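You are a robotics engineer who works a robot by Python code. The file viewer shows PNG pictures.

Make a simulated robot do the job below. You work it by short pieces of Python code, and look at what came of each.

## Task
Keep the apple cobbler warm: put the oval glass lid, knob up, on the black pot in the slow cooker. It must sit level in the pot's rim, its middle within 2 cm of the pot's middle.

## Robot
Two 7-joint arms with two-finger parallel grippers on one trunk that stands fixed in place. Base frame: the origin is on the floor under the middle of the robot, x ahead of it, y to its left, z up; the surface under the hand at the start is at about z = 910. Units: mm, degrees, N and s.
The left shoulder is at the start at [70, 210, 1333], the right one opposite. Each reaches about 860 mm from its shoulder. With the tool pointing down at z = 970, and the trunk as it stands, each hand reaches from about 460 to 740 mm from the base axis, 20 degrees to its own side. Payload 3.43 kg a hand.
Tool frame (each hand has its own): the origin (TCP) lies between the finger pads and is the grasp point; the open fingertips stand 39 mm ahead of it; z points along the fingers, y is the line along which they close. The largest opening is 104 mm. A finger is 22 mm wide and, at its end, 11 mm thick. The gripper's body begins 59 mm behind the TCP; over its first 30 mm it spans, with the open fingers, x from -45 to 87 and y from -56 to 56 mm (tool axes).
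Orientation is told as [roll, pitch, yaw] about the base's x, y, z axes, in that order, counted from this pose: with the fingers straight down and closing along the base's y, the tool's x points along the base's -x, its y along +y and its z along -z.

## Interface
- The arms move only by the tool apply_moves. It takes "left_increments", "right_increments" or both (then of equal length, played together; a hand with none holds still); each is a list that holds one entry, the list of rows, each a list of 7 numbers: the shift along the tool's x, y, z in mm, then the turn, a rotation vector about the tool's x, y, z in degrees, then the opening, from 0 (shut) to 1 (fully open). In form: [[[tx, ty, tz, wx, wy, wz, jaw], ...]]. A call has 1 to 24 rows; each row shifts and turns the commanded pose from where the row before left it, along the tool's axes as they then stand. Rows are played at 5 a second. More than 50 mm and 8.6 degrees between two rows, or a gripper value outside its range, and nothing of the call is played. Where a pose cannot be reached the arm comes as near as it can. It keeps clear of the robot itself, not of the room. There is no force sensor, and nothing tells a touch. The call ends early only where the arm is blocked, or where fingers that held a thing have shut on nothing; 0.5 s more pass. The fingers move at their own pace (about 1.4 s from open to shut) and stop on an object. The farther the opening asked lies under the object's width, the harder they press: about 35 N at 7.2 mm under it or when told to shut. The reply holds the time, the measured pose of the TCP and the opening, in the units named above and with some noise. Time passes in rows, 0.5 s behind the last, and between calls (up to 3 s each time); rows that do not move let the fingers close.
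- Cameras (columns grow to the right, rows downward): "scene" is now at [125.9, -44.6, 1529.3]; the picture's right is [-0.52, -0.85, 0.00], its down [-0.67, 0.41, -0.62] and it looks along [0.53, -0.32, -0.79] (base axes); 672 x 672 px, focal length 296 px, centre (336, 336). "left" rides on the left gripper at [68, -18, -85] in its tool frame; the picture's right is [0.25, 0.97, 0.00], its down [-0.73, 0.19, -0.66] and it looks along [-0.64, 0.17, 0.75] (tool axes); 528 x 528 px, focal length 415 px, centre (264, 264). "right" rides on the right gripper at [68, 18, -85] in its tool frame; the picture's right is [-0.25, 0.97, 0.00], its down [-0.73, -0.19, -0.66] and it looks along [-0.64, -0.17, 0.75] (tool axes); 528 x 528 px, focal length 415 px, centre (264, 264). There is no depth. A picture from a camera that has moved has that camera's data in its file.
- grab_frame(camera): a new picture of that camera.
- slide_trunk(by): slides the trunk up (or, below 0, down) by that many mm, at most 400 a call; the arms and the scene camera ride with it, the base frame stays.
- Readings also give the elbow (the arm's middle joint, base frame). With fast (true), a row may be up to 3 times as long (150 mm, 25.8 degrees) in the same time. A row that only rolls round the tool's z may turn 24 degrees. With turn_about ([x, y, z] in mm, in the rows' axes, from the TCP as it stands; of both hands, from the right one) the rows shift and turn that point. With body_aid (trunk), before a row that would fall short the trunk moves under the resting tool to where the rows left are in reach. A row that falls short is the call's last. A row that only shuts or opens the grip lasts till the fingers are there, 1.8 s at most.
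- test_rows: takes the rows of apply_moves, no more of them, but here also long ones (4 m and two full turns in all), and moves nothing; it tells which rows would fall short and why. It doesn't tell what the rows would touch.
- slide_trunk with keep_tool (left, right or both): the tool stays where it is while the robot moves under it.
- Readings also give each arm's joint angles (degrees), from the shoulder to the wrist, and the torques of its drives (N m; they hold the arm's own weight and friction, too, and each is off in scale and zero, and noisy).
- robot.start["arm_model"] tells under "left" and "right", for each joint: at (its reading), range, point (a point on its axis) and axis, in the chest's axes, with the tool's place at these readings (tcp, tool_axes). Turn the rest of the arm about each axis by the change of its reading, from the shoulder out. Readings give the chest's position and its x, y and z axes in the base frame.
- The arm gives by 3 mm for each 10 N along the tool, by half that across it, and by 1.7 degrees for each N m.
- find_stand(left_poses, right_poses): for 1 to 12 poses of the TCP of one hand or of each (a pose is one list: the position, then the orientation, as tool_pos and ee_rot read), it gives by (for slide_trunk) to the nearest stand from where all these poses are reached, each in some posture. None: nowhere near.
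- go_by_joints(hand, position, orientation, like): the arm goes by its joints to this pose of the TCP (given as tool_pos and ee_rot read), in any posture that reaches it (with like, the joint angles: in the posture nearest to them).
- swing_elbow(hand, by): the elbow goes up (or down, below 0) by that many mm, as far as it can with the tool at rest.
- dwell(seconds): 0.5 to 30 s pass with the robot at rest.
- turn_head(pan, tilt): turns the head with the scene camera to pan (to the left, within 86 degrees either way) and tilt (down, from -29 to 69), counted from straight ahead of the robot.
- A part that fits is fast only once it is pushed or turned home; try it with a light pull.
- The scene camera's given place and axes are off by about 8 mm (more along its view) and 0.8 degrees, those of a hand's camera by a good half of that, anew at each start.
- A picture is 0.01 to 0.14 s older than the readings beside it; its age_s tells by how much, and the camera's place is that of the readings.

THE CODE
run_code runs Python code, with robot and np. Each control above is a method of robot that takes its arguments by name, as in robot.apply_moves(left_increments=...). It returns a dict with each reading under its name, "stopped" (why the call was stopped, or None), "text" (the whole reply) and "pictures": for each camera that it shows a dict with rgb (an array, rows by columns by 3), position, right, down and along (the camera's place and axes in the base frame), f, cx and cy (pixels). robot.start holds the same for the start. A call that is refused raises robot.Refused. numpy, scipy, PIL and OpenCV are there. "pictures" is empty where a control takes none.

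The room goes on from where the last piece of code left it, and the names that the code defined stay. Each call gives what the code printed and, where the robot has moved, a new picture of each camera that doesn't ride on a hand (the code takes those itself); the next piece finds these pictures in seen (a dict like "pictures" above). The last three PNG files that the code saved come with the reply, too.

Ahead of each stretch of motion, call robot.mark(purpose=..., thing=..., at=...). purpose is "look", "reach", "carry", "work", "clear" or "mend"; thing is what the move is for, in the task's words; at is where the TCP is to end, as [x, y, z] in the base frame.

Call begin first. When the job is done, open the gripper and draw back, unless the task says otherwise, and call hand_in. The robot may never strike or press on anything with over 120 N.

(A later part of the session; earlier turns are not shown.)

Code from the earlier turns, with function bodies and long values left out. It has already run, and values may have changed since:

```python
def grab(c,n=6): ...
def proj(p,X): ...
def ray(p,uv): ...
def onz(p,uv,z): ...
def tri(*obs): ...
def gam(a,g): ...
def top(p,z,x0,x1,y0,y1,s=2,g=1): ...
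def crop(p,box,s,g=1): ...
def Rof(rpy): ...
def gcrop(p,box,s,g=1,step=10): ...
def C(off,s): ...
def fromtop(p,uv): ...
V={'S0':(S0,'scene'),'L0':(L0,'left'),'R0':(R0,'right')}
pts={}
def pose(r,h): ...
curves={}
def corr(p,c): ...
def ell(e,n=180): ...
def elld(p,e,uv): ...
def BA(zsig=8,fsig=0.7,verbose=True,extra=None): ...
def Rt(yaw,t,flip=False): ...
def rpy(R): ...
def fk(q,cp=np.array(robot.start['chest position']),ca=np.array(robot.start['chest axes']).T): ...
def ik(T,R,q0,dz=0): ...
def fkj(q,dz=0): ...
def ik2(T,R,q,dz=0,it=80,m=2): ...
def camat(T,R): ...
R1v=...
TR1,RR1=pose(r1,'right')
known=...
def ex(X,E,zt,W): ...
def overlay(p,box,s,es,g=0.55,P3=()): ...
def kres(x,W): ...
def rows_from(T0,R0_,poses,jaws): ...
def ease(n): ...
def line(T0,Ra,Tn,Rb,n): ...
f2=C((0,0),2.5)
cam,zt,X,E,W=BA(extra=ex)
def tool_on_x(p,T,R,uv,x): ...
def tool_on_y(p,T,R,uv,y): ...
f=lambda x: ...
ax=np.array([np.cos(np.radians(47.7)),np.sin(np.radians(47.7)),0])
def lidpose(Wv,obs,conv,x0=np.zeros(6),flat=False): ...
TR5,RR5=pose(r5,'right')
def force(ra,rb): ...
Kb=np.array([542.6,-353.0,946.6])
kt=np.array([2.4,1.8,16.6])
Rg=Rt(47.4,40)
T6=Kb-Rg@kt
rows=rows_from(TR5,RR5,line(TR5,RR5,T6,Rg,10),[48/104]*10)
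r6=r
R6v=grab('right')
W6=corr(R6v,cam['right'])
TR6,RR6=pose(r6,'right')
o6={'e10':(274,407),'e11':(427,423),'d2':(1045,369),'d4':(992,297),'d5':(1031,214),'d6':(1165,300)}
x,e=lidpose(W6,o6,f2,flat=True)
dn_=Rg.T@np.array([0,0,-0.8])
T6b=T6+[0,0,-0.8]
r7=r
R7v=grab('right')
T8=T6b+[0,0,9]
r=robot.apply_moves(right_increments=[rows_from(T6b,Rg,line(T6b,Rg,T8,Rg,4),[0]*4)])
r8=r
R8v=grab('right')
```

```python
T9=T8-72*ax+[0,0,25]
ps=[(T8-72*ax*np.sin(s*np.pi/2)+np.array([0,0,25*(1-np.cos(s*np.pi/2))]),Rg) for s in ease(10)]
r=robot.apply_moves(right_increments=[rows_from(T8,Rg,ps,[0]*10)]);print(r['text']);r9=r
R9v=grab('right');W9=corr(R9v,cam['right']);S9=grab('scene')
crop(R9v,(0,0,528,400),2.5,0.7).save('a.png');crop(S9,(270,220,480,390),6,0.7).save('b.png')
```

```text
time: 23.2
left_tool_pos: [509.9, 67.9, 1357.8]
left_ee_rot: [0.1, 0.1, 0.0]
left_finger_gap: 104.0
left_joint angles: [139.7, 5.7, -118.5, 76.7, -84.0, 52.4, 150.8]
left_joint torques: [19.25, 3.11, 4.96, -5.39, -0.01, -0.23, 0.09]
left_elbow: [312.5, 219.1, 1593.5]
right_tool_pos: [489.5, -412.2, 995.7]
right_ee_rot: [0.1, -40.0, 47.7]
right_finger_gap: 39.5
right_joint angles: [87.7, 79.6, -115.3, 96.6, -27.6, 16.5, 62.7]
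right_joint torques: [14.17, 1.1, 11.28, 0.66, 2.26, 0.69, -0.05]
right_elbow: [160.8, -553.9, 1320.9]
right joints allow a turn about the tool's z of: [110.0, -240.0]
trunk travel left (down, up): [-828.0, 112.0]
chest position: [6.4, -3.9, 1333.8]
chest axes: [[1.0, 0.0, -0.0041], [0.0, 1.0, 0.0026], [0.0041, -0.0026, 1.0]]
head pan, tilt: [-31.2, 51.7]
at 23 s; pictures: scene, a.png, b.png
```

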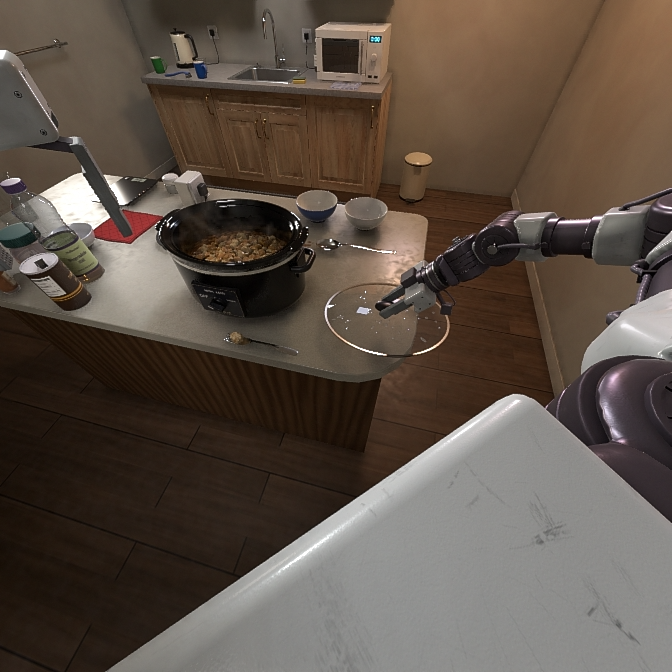

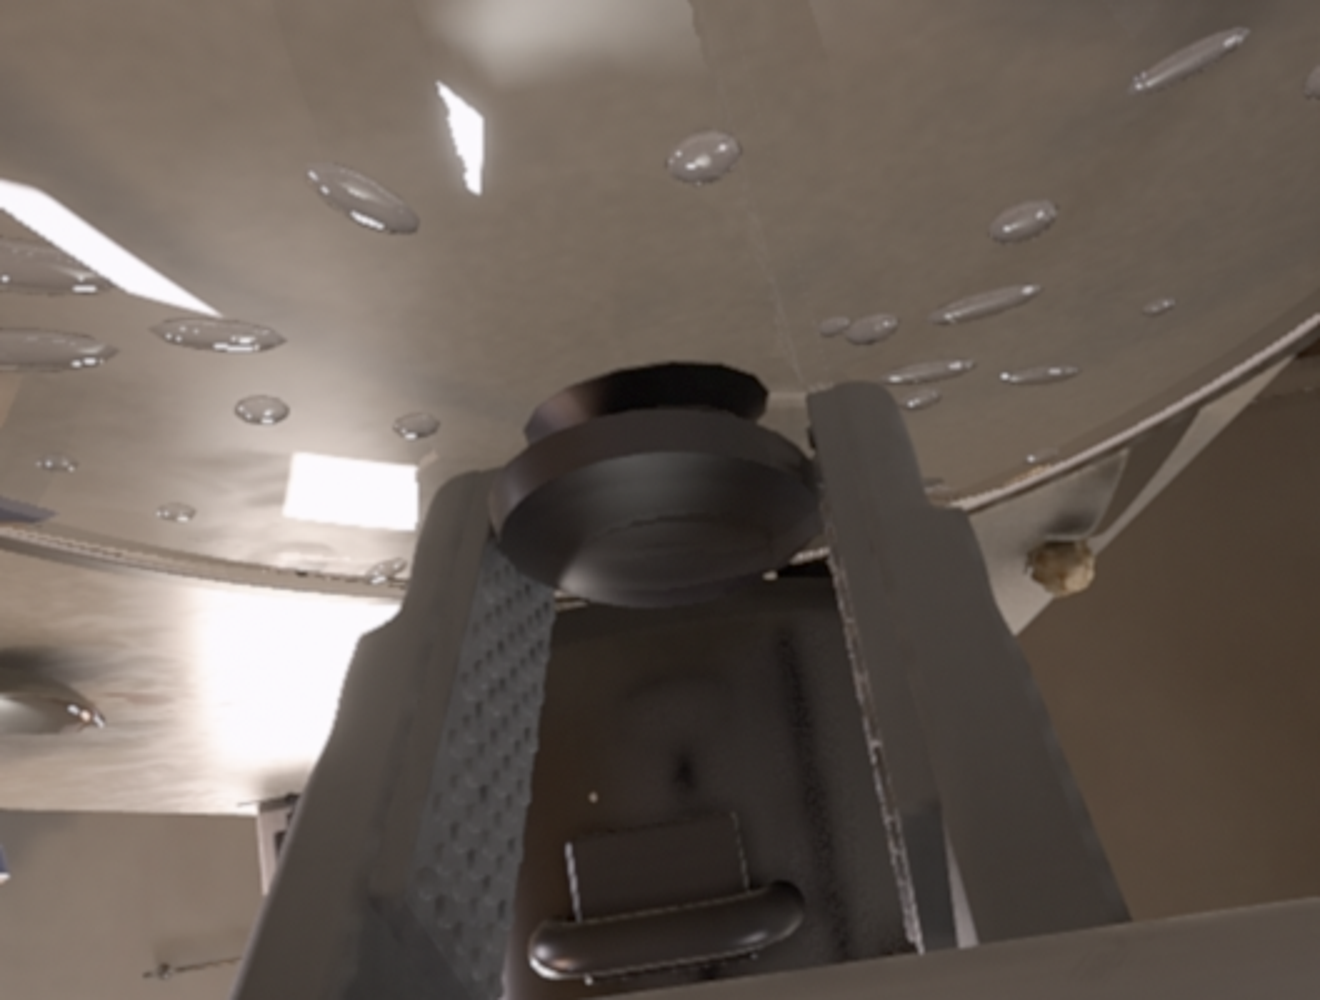

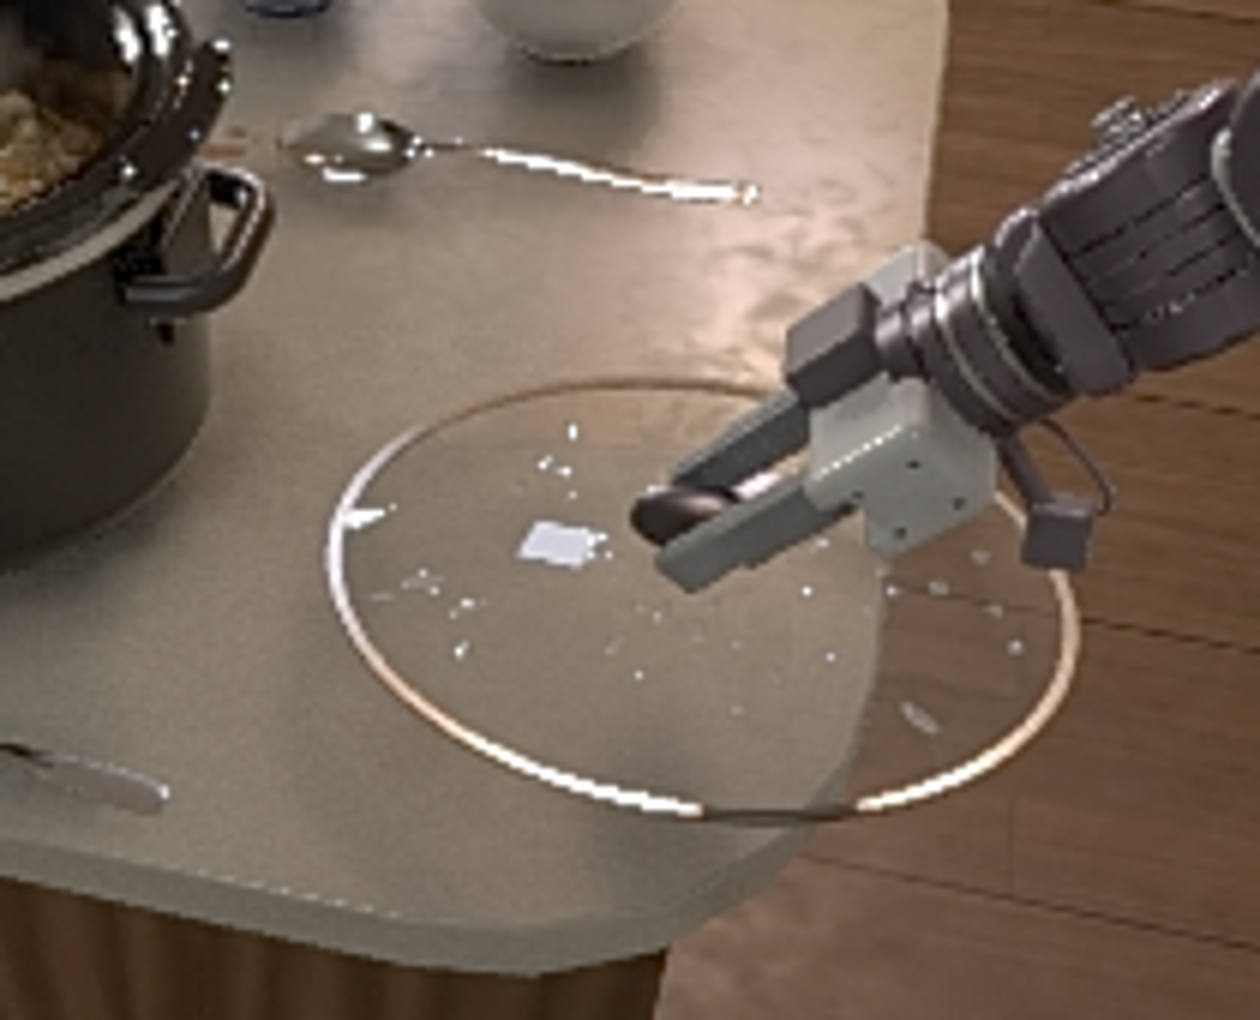

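```python
kt=np.array([2.6,0.3,15.5]);Rp=Rt(45.2,40)
Kpot=np.array([816.0,-150.5,1096+34.6]);Tf=Kpot-Rp@kt;T10=Tf+[0,0,25];print(Tf)
dirh=T10-T9;dirh[2]=0;Lh=np.linalg.norm(dirh);dirh/=Lh
def bez(P,n=60):
    t=np.linspace(0,1,n)[:,None];P=np.array(P,float);return (1-t)**2*P[0]+2*t*(1-t)*P[1]+t**2*P[2]
hz=np.vstack([np.linspace([0,T9[2]],[0,1125],40),bez([[0,1125],[0,1200],[90,1200]])[1:],np.linspace([90,1200],[Lh-70,1200],40)[1:],bez([[Lh-70,1200],[Lh,1200],[Lh,T10[2]]])[1:]])
sl=np.r_[0,np.cumsum(np.linalg.norm(np.diff(hz,axis=0),axis=1))]
ps=[]
for s in ease(24):
    h=np.interp(s*sl[-1],sl,hz[:,0]);z=np.interp(s*sl[-1],sl,hz[:,1])
    T=T9+dirh*h;T[2]=z;ps.append((T,Rt(47.4+(45.2-47.4)*s,40)))
rows=rows_from(T9,Rg,ps,[0]*24)
tt=robot.test_rows(right_increments=[rows])['text'];print(tt)
if tt.startswith('every row'):
    robot.mark(purpose='carry',thing='oval glass lid',at=Tf.tolist())
    r=robot.apply_moves(right_increments=[rows]);print(r['text']);r10=r
    R10v=grab('right');S10=grab('scene');L10=grab('left')
    crop(R10v,(0,0,528,400),2.5,0.6).save('a.png');crop(S10,(145,170,325,290),8,0.6).save('b.png');crop(L10,(0,160,200,420),5,0.6).save('c.png')
```

```text
[ 810.6 -156.4 1144.1]
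every row is in reach
time: 28.6
left_tool_pos: [510.2, 68.5, 1358.2]
left_ee_rot: [0.1, 0.1, 0.0]
left_finger_gap: 104.0
left_joint angles: [139.9, 5.7, -118.1, 77.1, -84.1, 52.3, 151.3]
left_joint torques: [19.5, 2.18, 4.59, -5.23, -0.19, -0.22, 0.0]
left_elbow: [307.9, 216.9, 1593.6]
right_tool_pos: [814.9, -155.2, 1169.5]
right_ee_rot: [0.2, -40.0, 45.2]
right_finger_gap: 39.5
right_joint angles: [97.2, 7.5, -129.6, 18.3, -28.9, 50.0, 95.5]
right_joint torques: [32.52, 0.22, 3.7, -6.76, 2.22, 0.0, -0.04]
right_elbow: [422.4, -232.6, 1358.5]
right joints allow a turn about the tool's z of: [70.0, -290.0]
trunk travel left (down, up): [-828.0, 112.0]
chest position: [7.3, -0.2, 1332.8]
chest axes: [[1.0, 0.0, -0.006], [0.0, 1.0, 0.0007], [0.006, -0.0007, 1.0]]
head pan, tilt: [-31.2, 51.7]
at 29 s; pictures: scene, a.png, b.png, c.png
```

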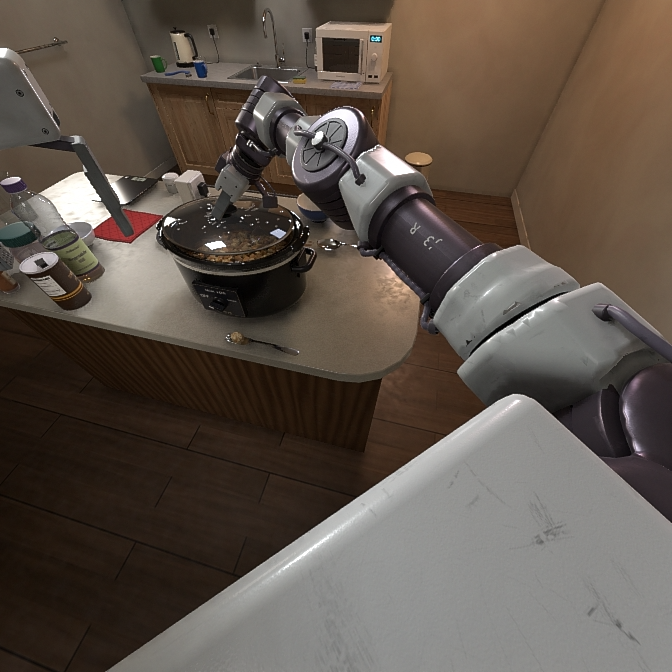

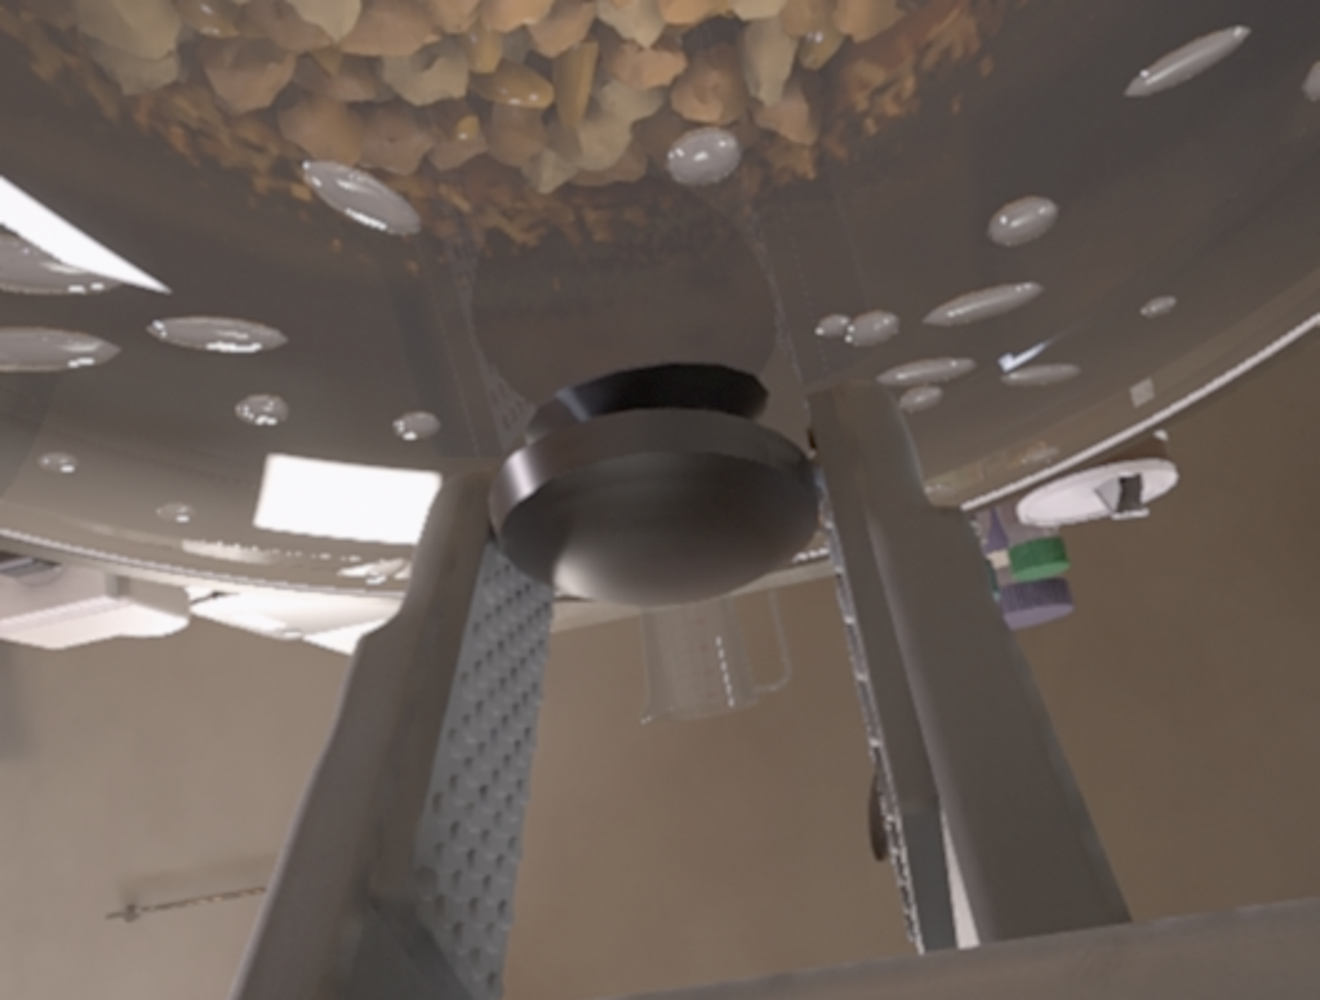

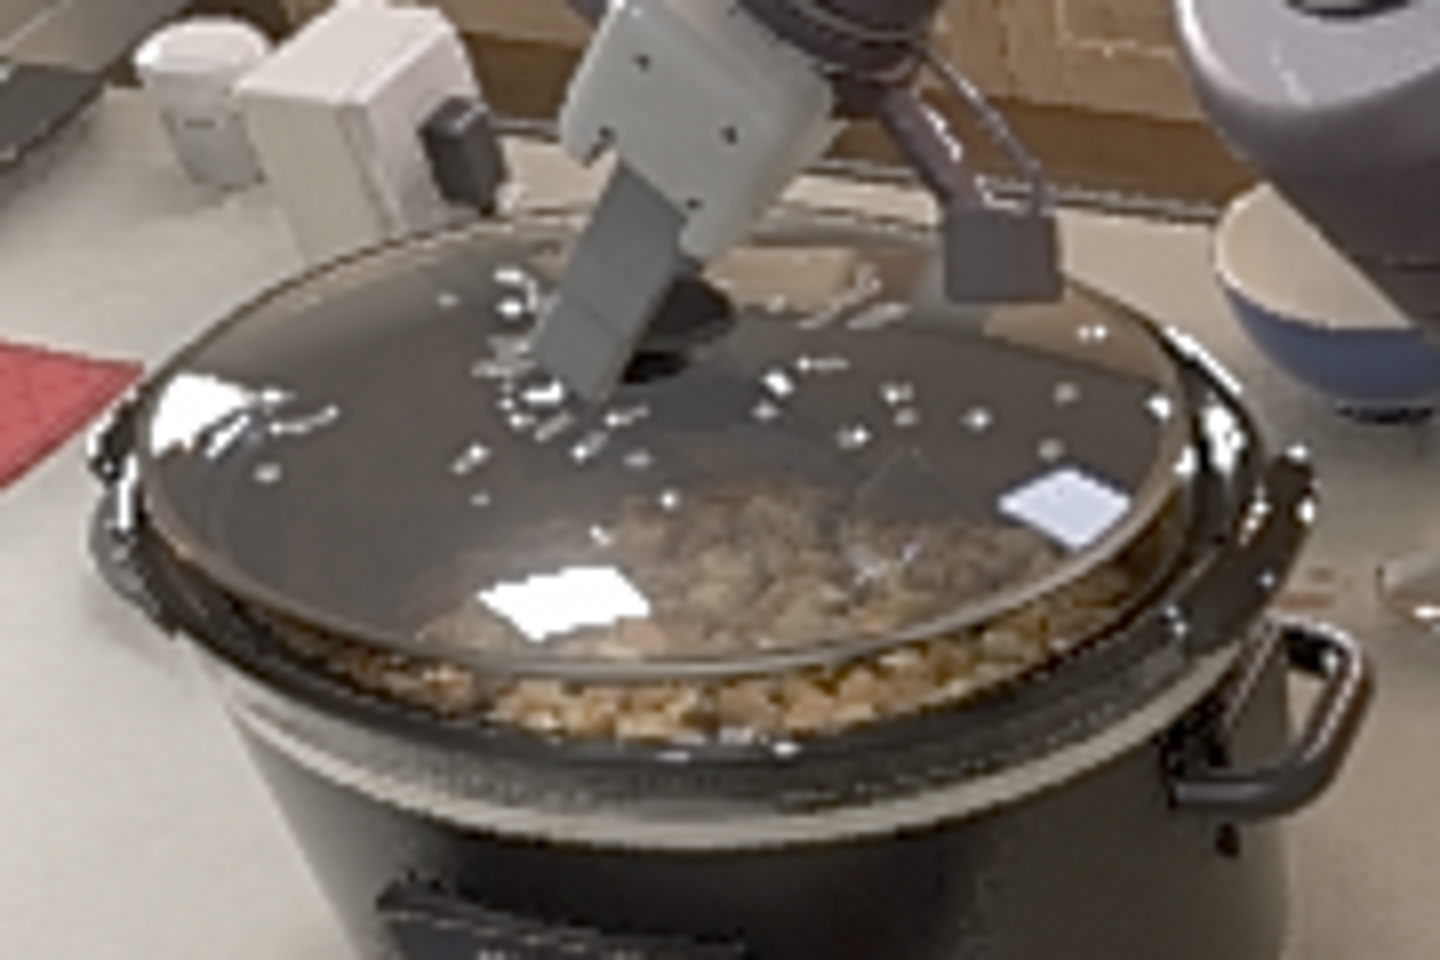

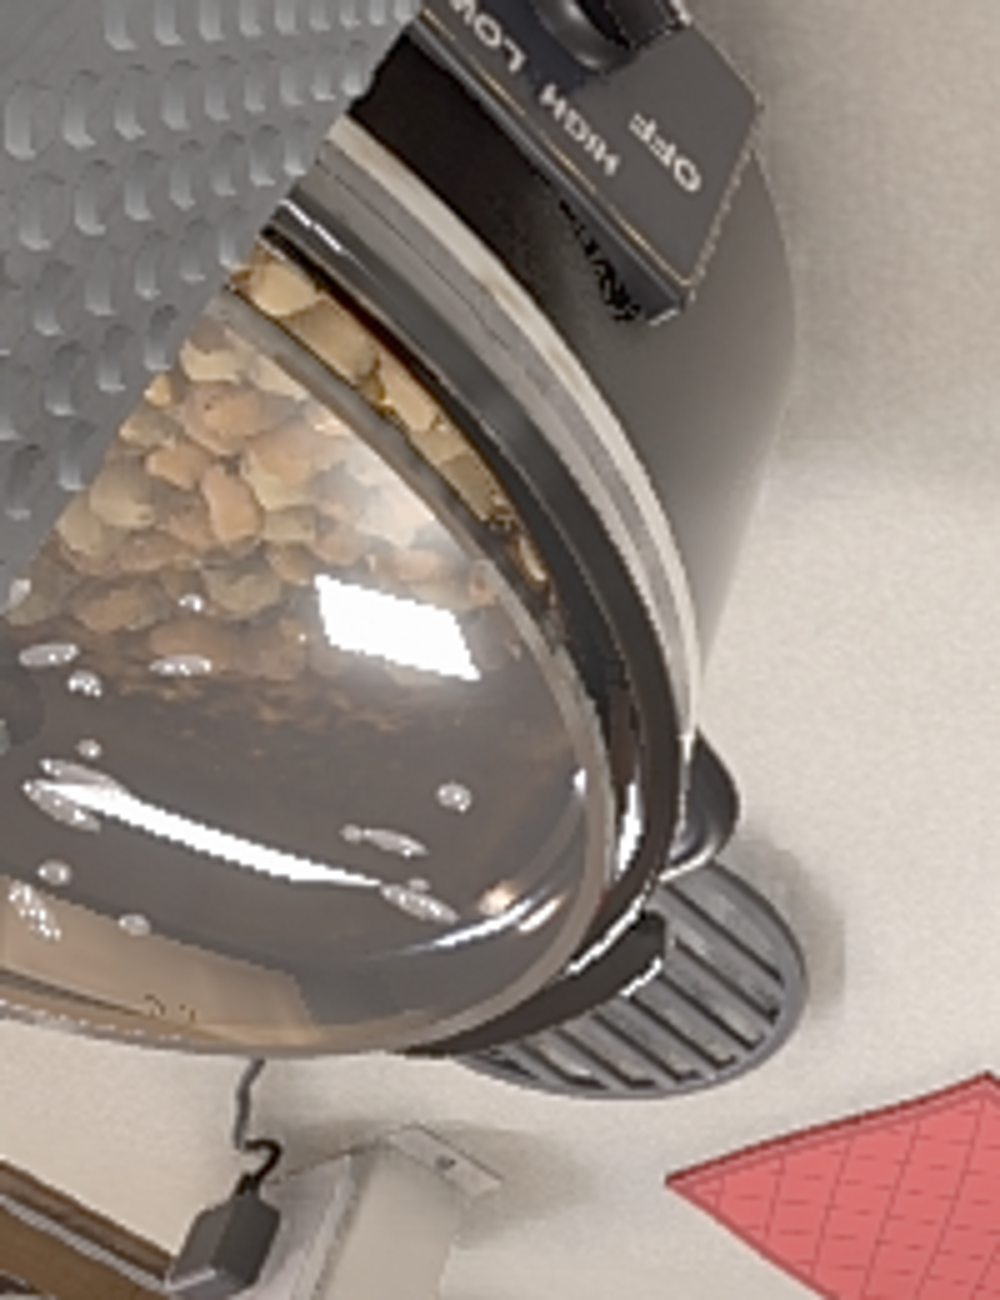

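```python
sH=C((145,170),8);lH=C((0,160),5)
V['S10']=(S10,'scene');V['L10']=(L10,'left')
curves['band']['obs']['S10']=sH((250,733),(330,778),(430,816),(550,840),(700,849),(830,840),(950,816),(1060,775),(1150,720))
curves['band']['obs']['L10']=lH((345,115),(440,192),(540,295),(620,420),(672,545),(695,660))
curves['lid2']={'init':[818,-150,1124,155.5,122.3,45],'obs':{
 'S10':sH((143,440),(165,372),(240,308),(340,260),(450,226),(1090,278),(1150,325),(1190,420),(1165,495),(1090,562),(980,620),(850,658),(700,674),(550,670),(400,645),(280,602),(190,545),(152,495)),
 'L10':lH((230,300),(330,372),(430,470),(520,590),(580,720),(598,820),(580,915),(520,990),(420,1038),(300,1050),(150,1040),(20,1015))}}
pts['T_pad1']['L10']=lH((990,1070));pts['T_pad2']['L10']=lH((664,1180));pts['off']['L10']=lH((665,152));pts['high']['L10']=lH((580,130))
for k in E: curves[k]['init']=E[k]
def ex2(X,E,zt,W): return ex(X,E,zt,W)+[('l2',(E['lid2'][3:5]-E['lid'][3:5])*2)]
cam2,zt2,X2,E2,W2=BA(extra=ex2,verbose=False)
for k in ('lid','lid2','pot','band'): print(k,E2[k])
# hand pose from the camera data of the picture (at rest)
o=RR1.T@(R1v['position']-TR1);TR10,RR10=pose(r10,'right');print('tcp from cam',R10v['position']-RR10@o,'lid from arm',TR10+RR10@kt-[0,0,32])
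overlay(W2['S10'],(145,170,325,290),8,[E2['pot'],E2['lid2'],E2['band']]).save('a.png')
overlay(W2['L10'],(0,160,200,420),5,[E2['pot'],E2['lid2'],E2['band']]).save('b.png')
overlay(corr(R10v,cam2['right']),(0,0,528,400),2.5,[E2['pot'],E2['lid2']]).save('c.png')
```

```text
lid [ 551.9 -344.3  914.5  155.8  122.4   47.6]
lid2 [ 806.6 -146.8 1129.   156.   122.3   45.4]
pot [ 815.5 -150.7 1106.1  174.4  139.8   45.7]
band [ 815.4 -150.6 1071.1  168.3  134.4   45.6]
tcp from cam [ 812.3 -153.9 1169.2] lid from arm [ 820.3 -149.3 1124. ]
at 29 s; pictures: a.png, b.png, c.png
```

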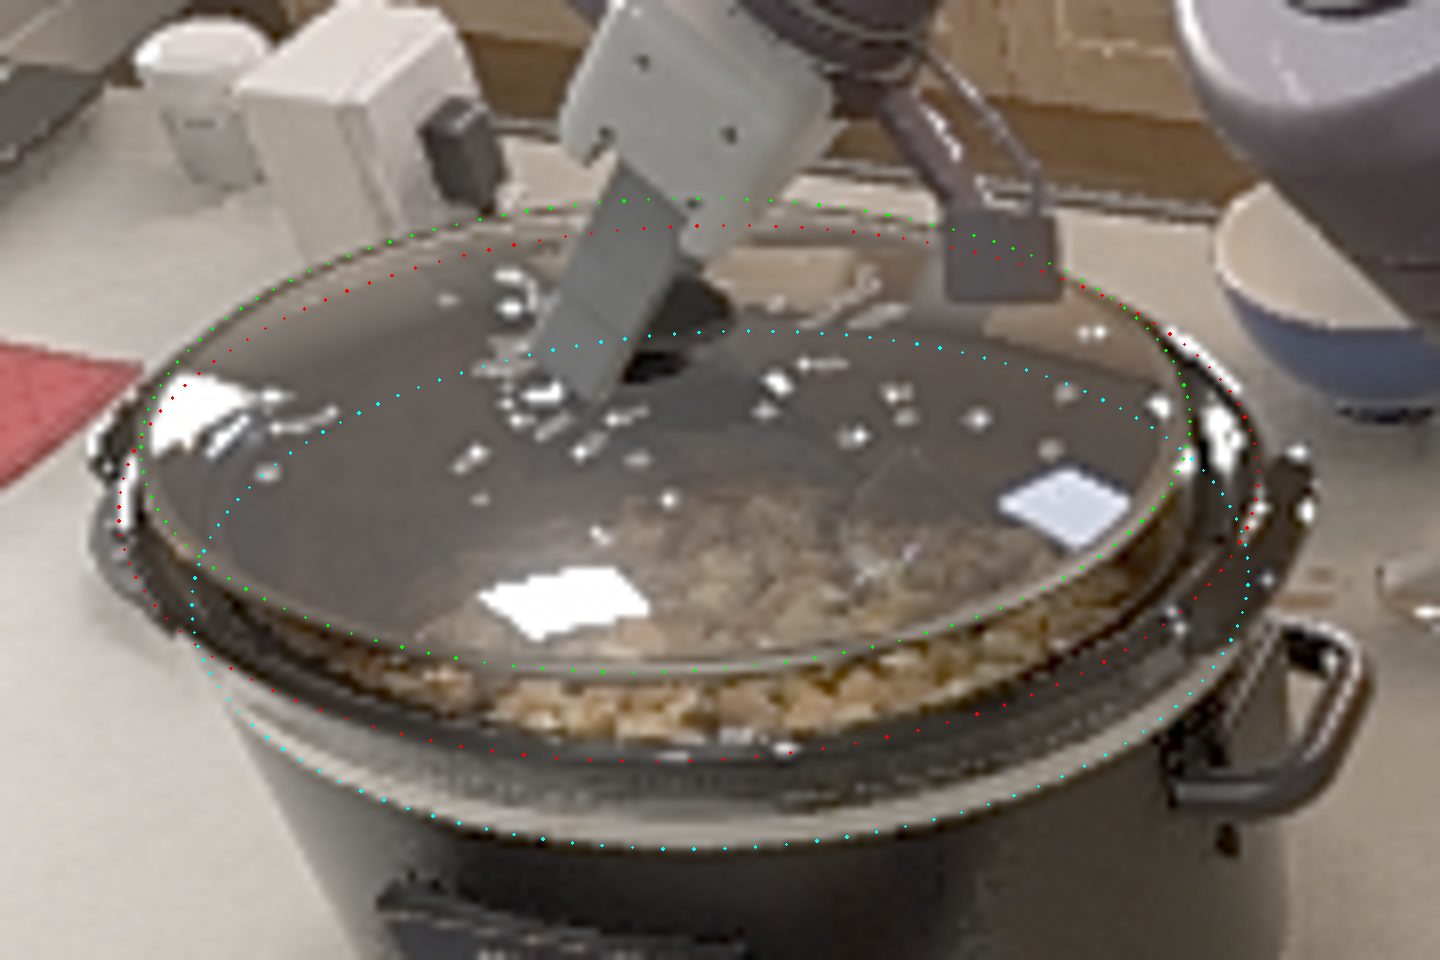

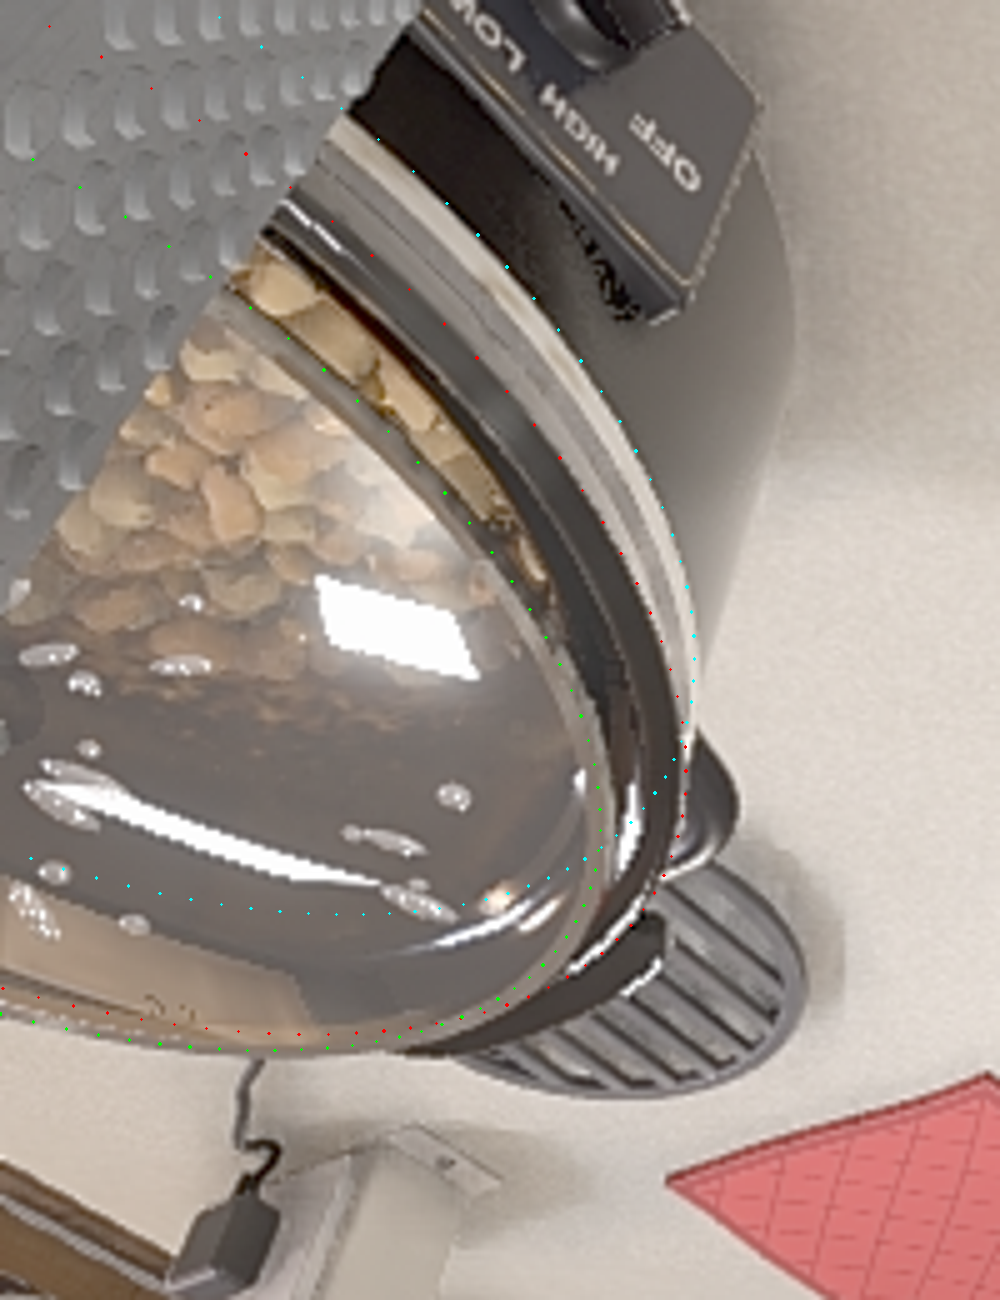

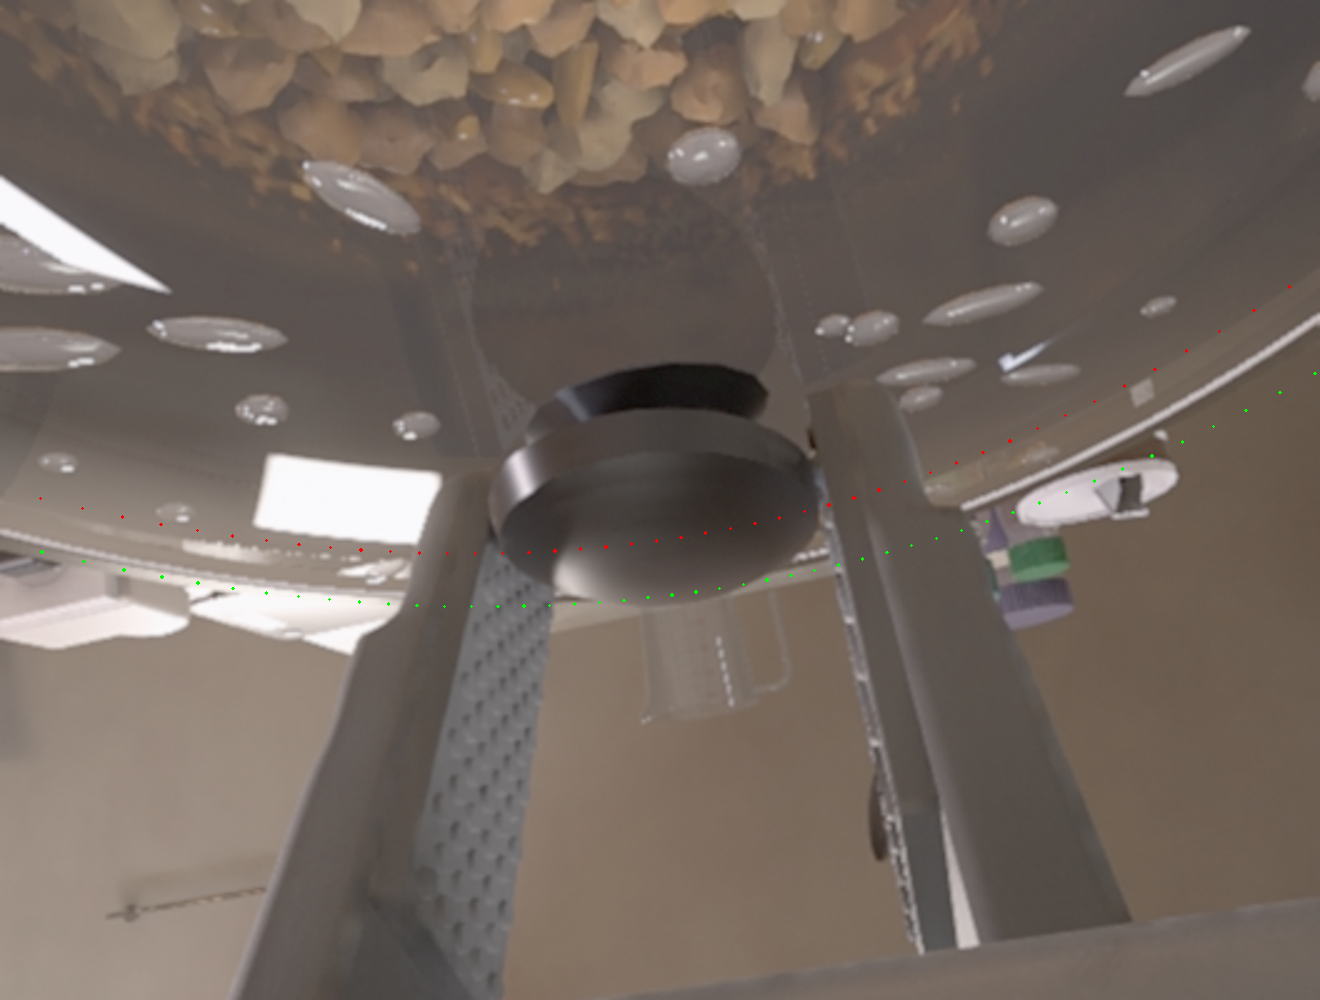

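```python
V['R10']=(R10v,'right');pts['can']['R10']=f2((1122,494))
Tn=R10v['position']-RR10@o;Larm=Tn+RR10@kt-[0,0,32];print(Larm)
known+=[('S10',Tn+RR10@[11,30,27],sH((598,408))),('S10',Tn+RR10@[-11,30,27],sH((530,350)))]
def ex3(X,E,zt,W): return ex2(X,E,zt,W)+[('arm',(E['lid2'][:3]-Larm)/1.2)]
cam2,zt2,X2,E2,W2=BA(extra=ex3,verbose=False)
for k in ('lid','lid2','pot','band'): print(k,E2[k])
print(cam2)
q=dict(W2['R10']);q['rgb']=np.clip((R10v['rgb']-25)*4,0,255)
pe=E2['pot'];led_=np.array([pe[0],pe[1],1097,pe[3]-22.8,pe[4]-22.8,pe[5]])
overlay(q,(0,40,528,290),3.4,[pe,E2['lid2'],led_],g=1).save('c.png')
overlay(W2['S10'],(145,170,325,290),8,[E2['pot'],E2['lid2'],E2['band']]).save('a.png')
overlay(W2['L10'],(0,160,200,420),5,[E2['pot'],E2['lid2'],E2['band']]).save('b.png')
```

```text
[ 817.6 -147.9 1123.7]
lid [ 552.1 -344.3  913.5  156.4  123.    47.3]
lid2 [ 816.1 -147.9 1123.4  156.9  123.3   44.7]
pot [ 817.1 -150.8 1105.6  175.2  140.2   45.4]
band [ 817.1 -150.6 1070.6  169.   134.7   45.4]
{'scene': array([-2.7, 12.2,  8.6, -0.3, -0.5, -0.5, -0.1]), 'left': array([-1.9,  2. , 10. ,  0.1,  0.7, -0.3,  0.4]), 'right': array([ 1.1,  3.3, -8.7,  0.7, -0.2, -0.2, -0.3])}
at 29 s; pictures: c.png, a.png, b.png
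```

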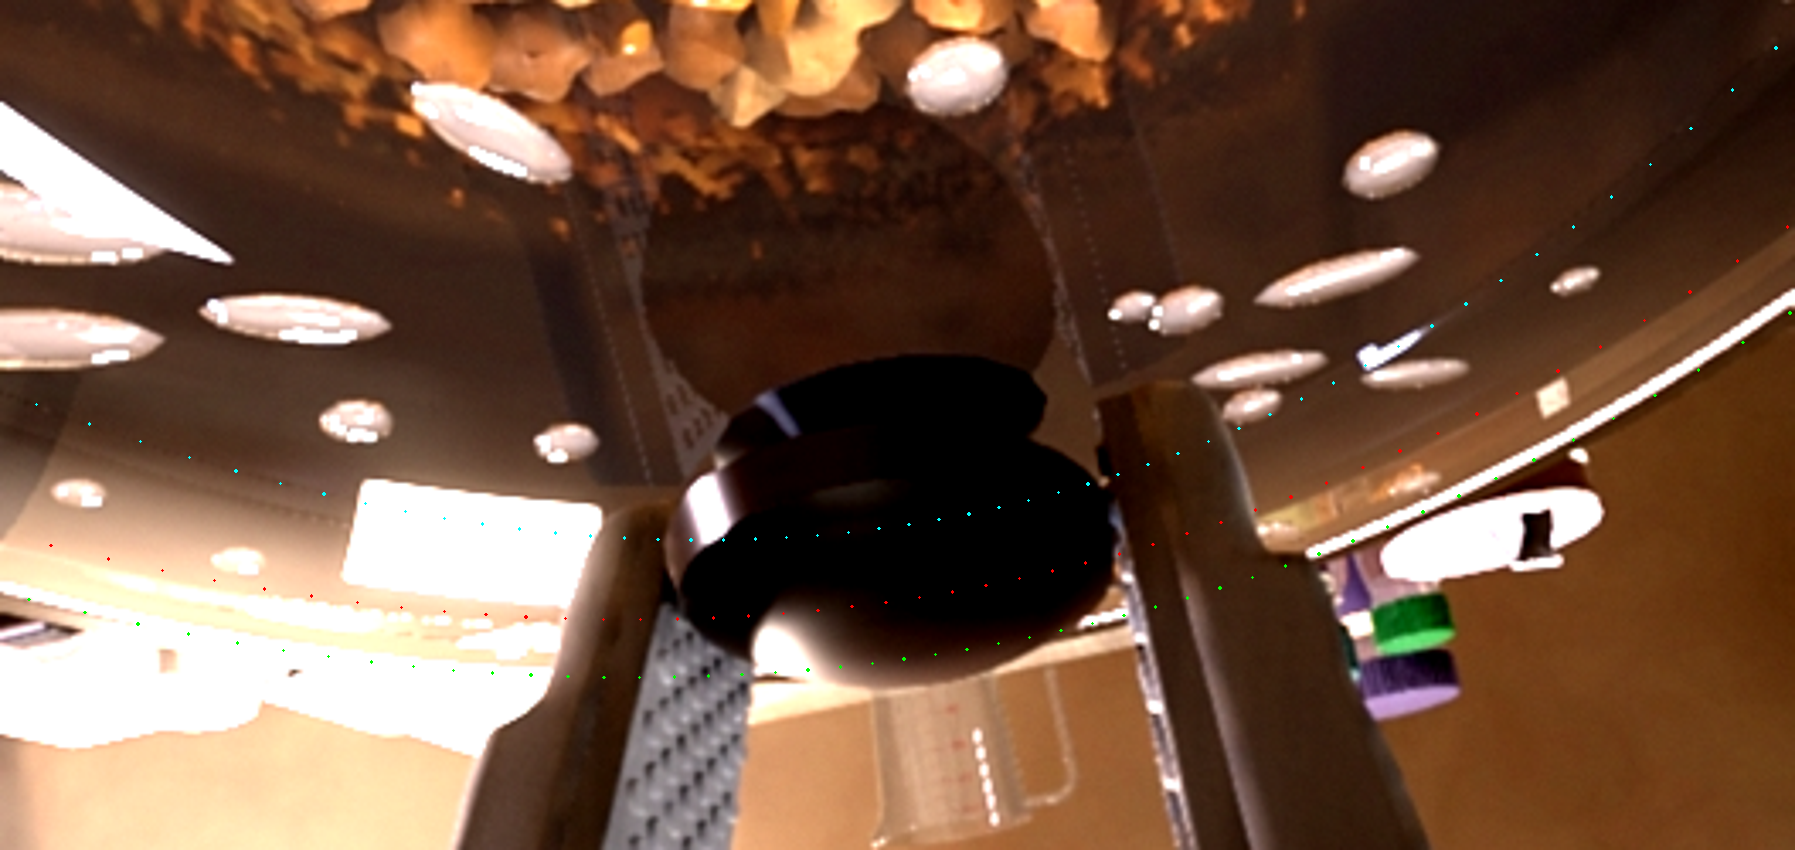

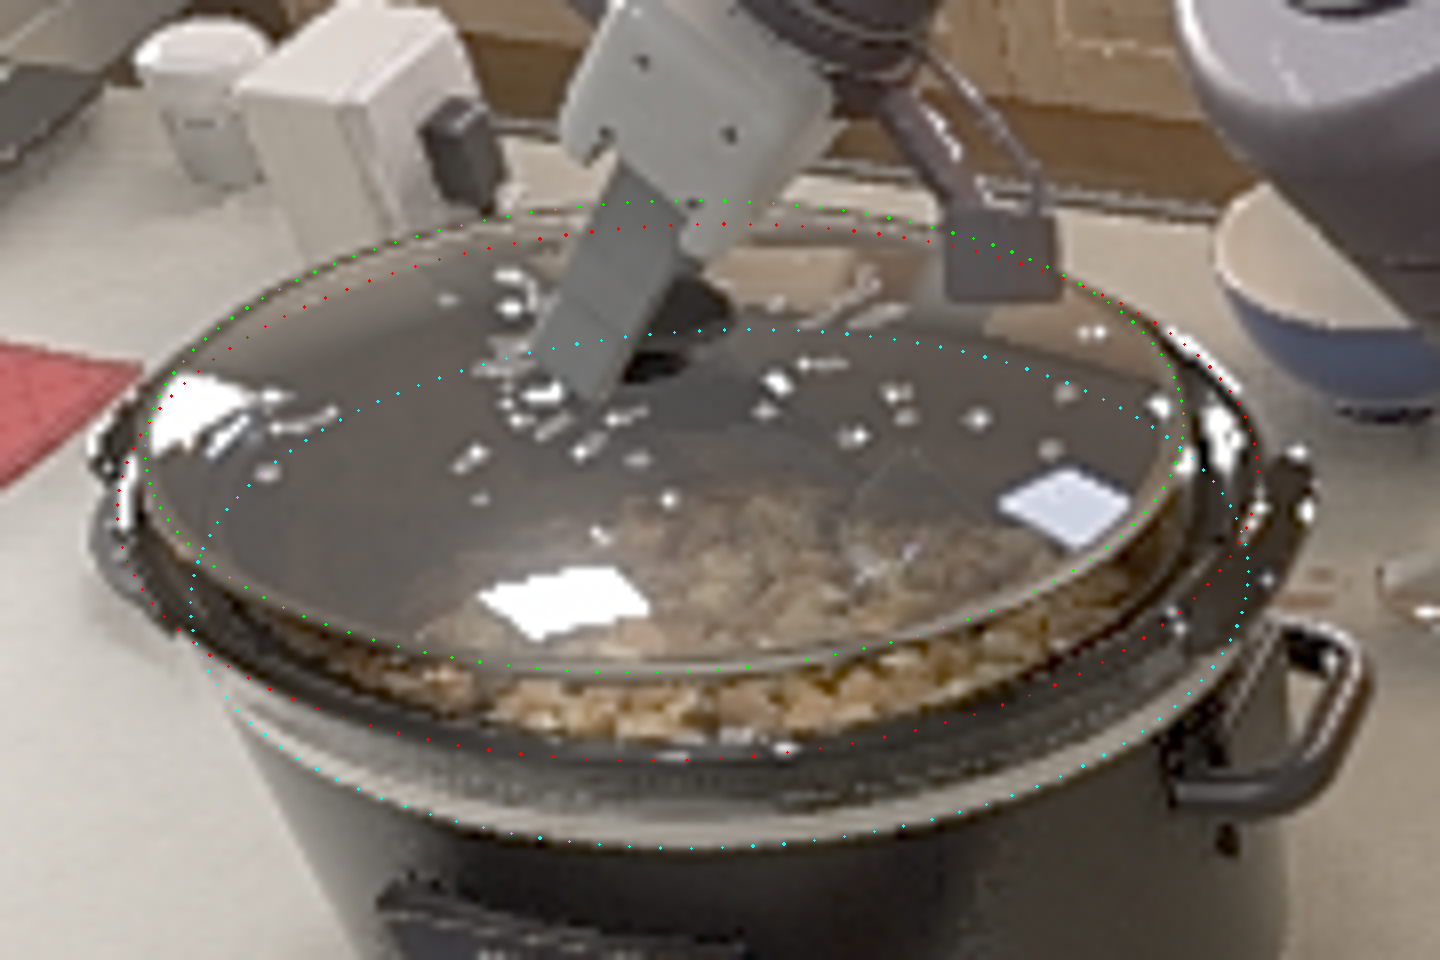

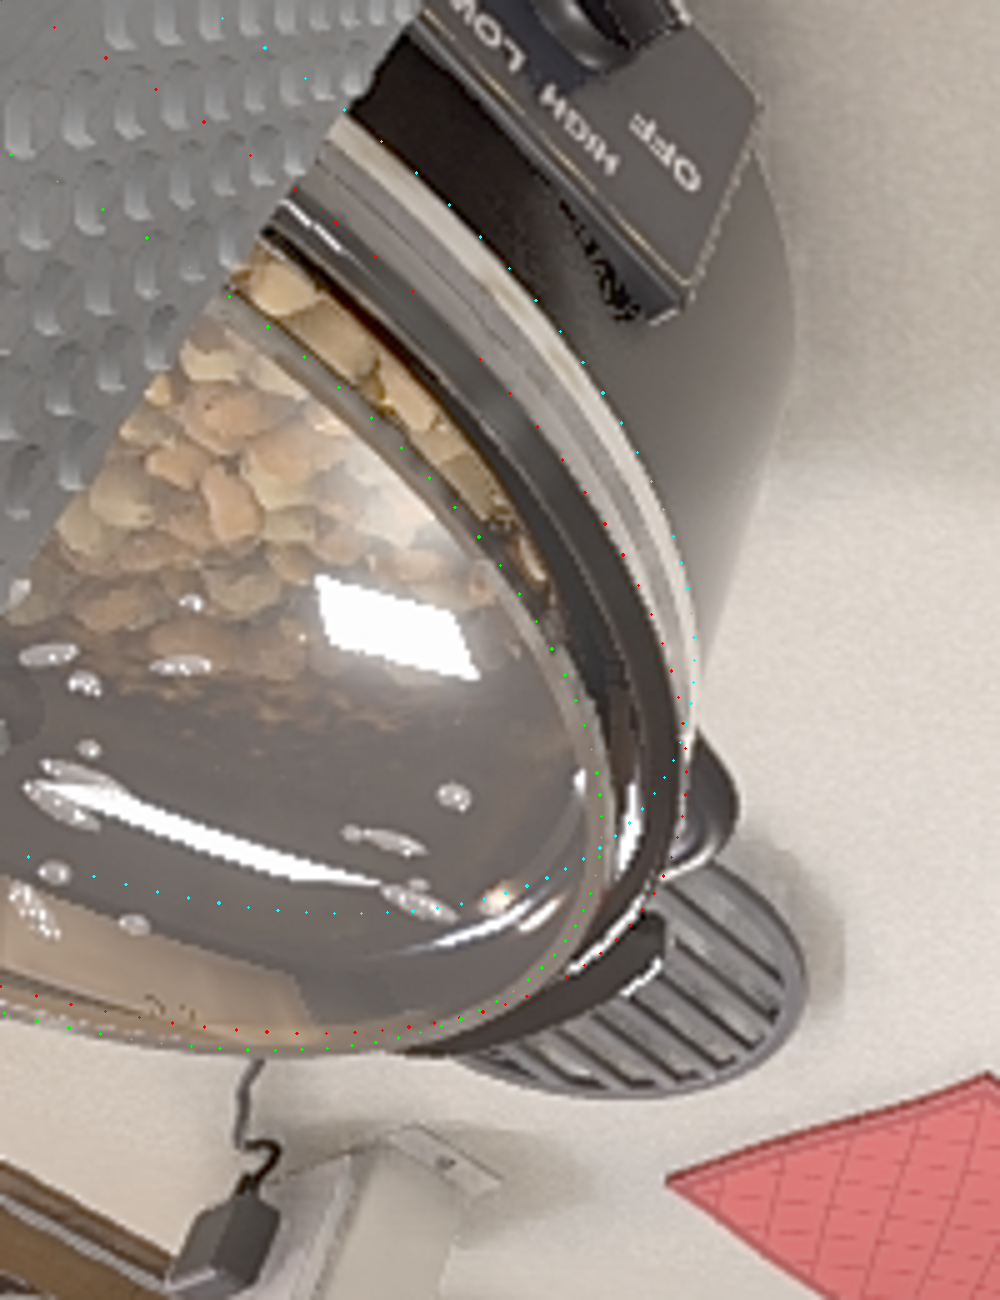

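```python
T11=Tf+[0.6,-0.7,0]
robot.mark(purpose='carry',thing='oval glass lid',at=T11.tolist())
r=robot.apply_moves(right_increments=[rows_from(T10,Rp,line(T10,Rp,T11,Rp,7),[0]*7)]);print(r['text']);r11=r
print('force',force(r10,r11))
R11v=grab('right');S11=grab('scene');L11=grab('left')
crop(R11v,(0,0,528,400),2.5,0.6).save('a.png');crop(S11,(145,170,325,290),8,0.6).save('b.png');crop(L11,(0,160,200,420),5,0.6).save('c.png')
```

```text
time: 30.2
left_tool_pos: [509.7, 68.8, 1358.5]
left_ee_rot: [0.1, 0.0, 0.0]
left_finger_gap: 104.0
left_joint angles: [139.9, 5.7, -118.1, 77.1, -84.1, 52.3, 151.3]
left_joint torques: [19.02, 3.42, 4.48, -5.4, 0.06, -0.32, 0.04]
left_elbow: [307.9, 216.9, 1593.6]
right_tool_pos: [814.9, -158.2, 1148.9]
right_ee_rot: [-0.1, -40.0, 45.3]
right_finger_gap: 39.5
right_joint angles: [94.6, 7.1, -130.3, 16.5, -26.2, 50.0, 96.2]
right_joint torques: [26.44, -0.26, 2.81, -4.86, 1.07, 0.35, 0.0]
right_elbow: [426.2, -228.9, 1338.5]
right joints allow a turn about the tool's z of: [70.0, -290.0]
trunk travel left (down, up): [-828.0, 112.0]
chest position: [6.8, -1.6, 1333.6]
chest axes: [[1.0, 0.0, -0.0055], [0.0, 1.0, 0.0005], [0.0055, -0.0005, 1.0]]
head pan, tilt: [-31.2, 51.7]
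force [ 1.2 -0.3  7.8]
at 30 s; pictures: scene, a.png, b.png, c.png
```

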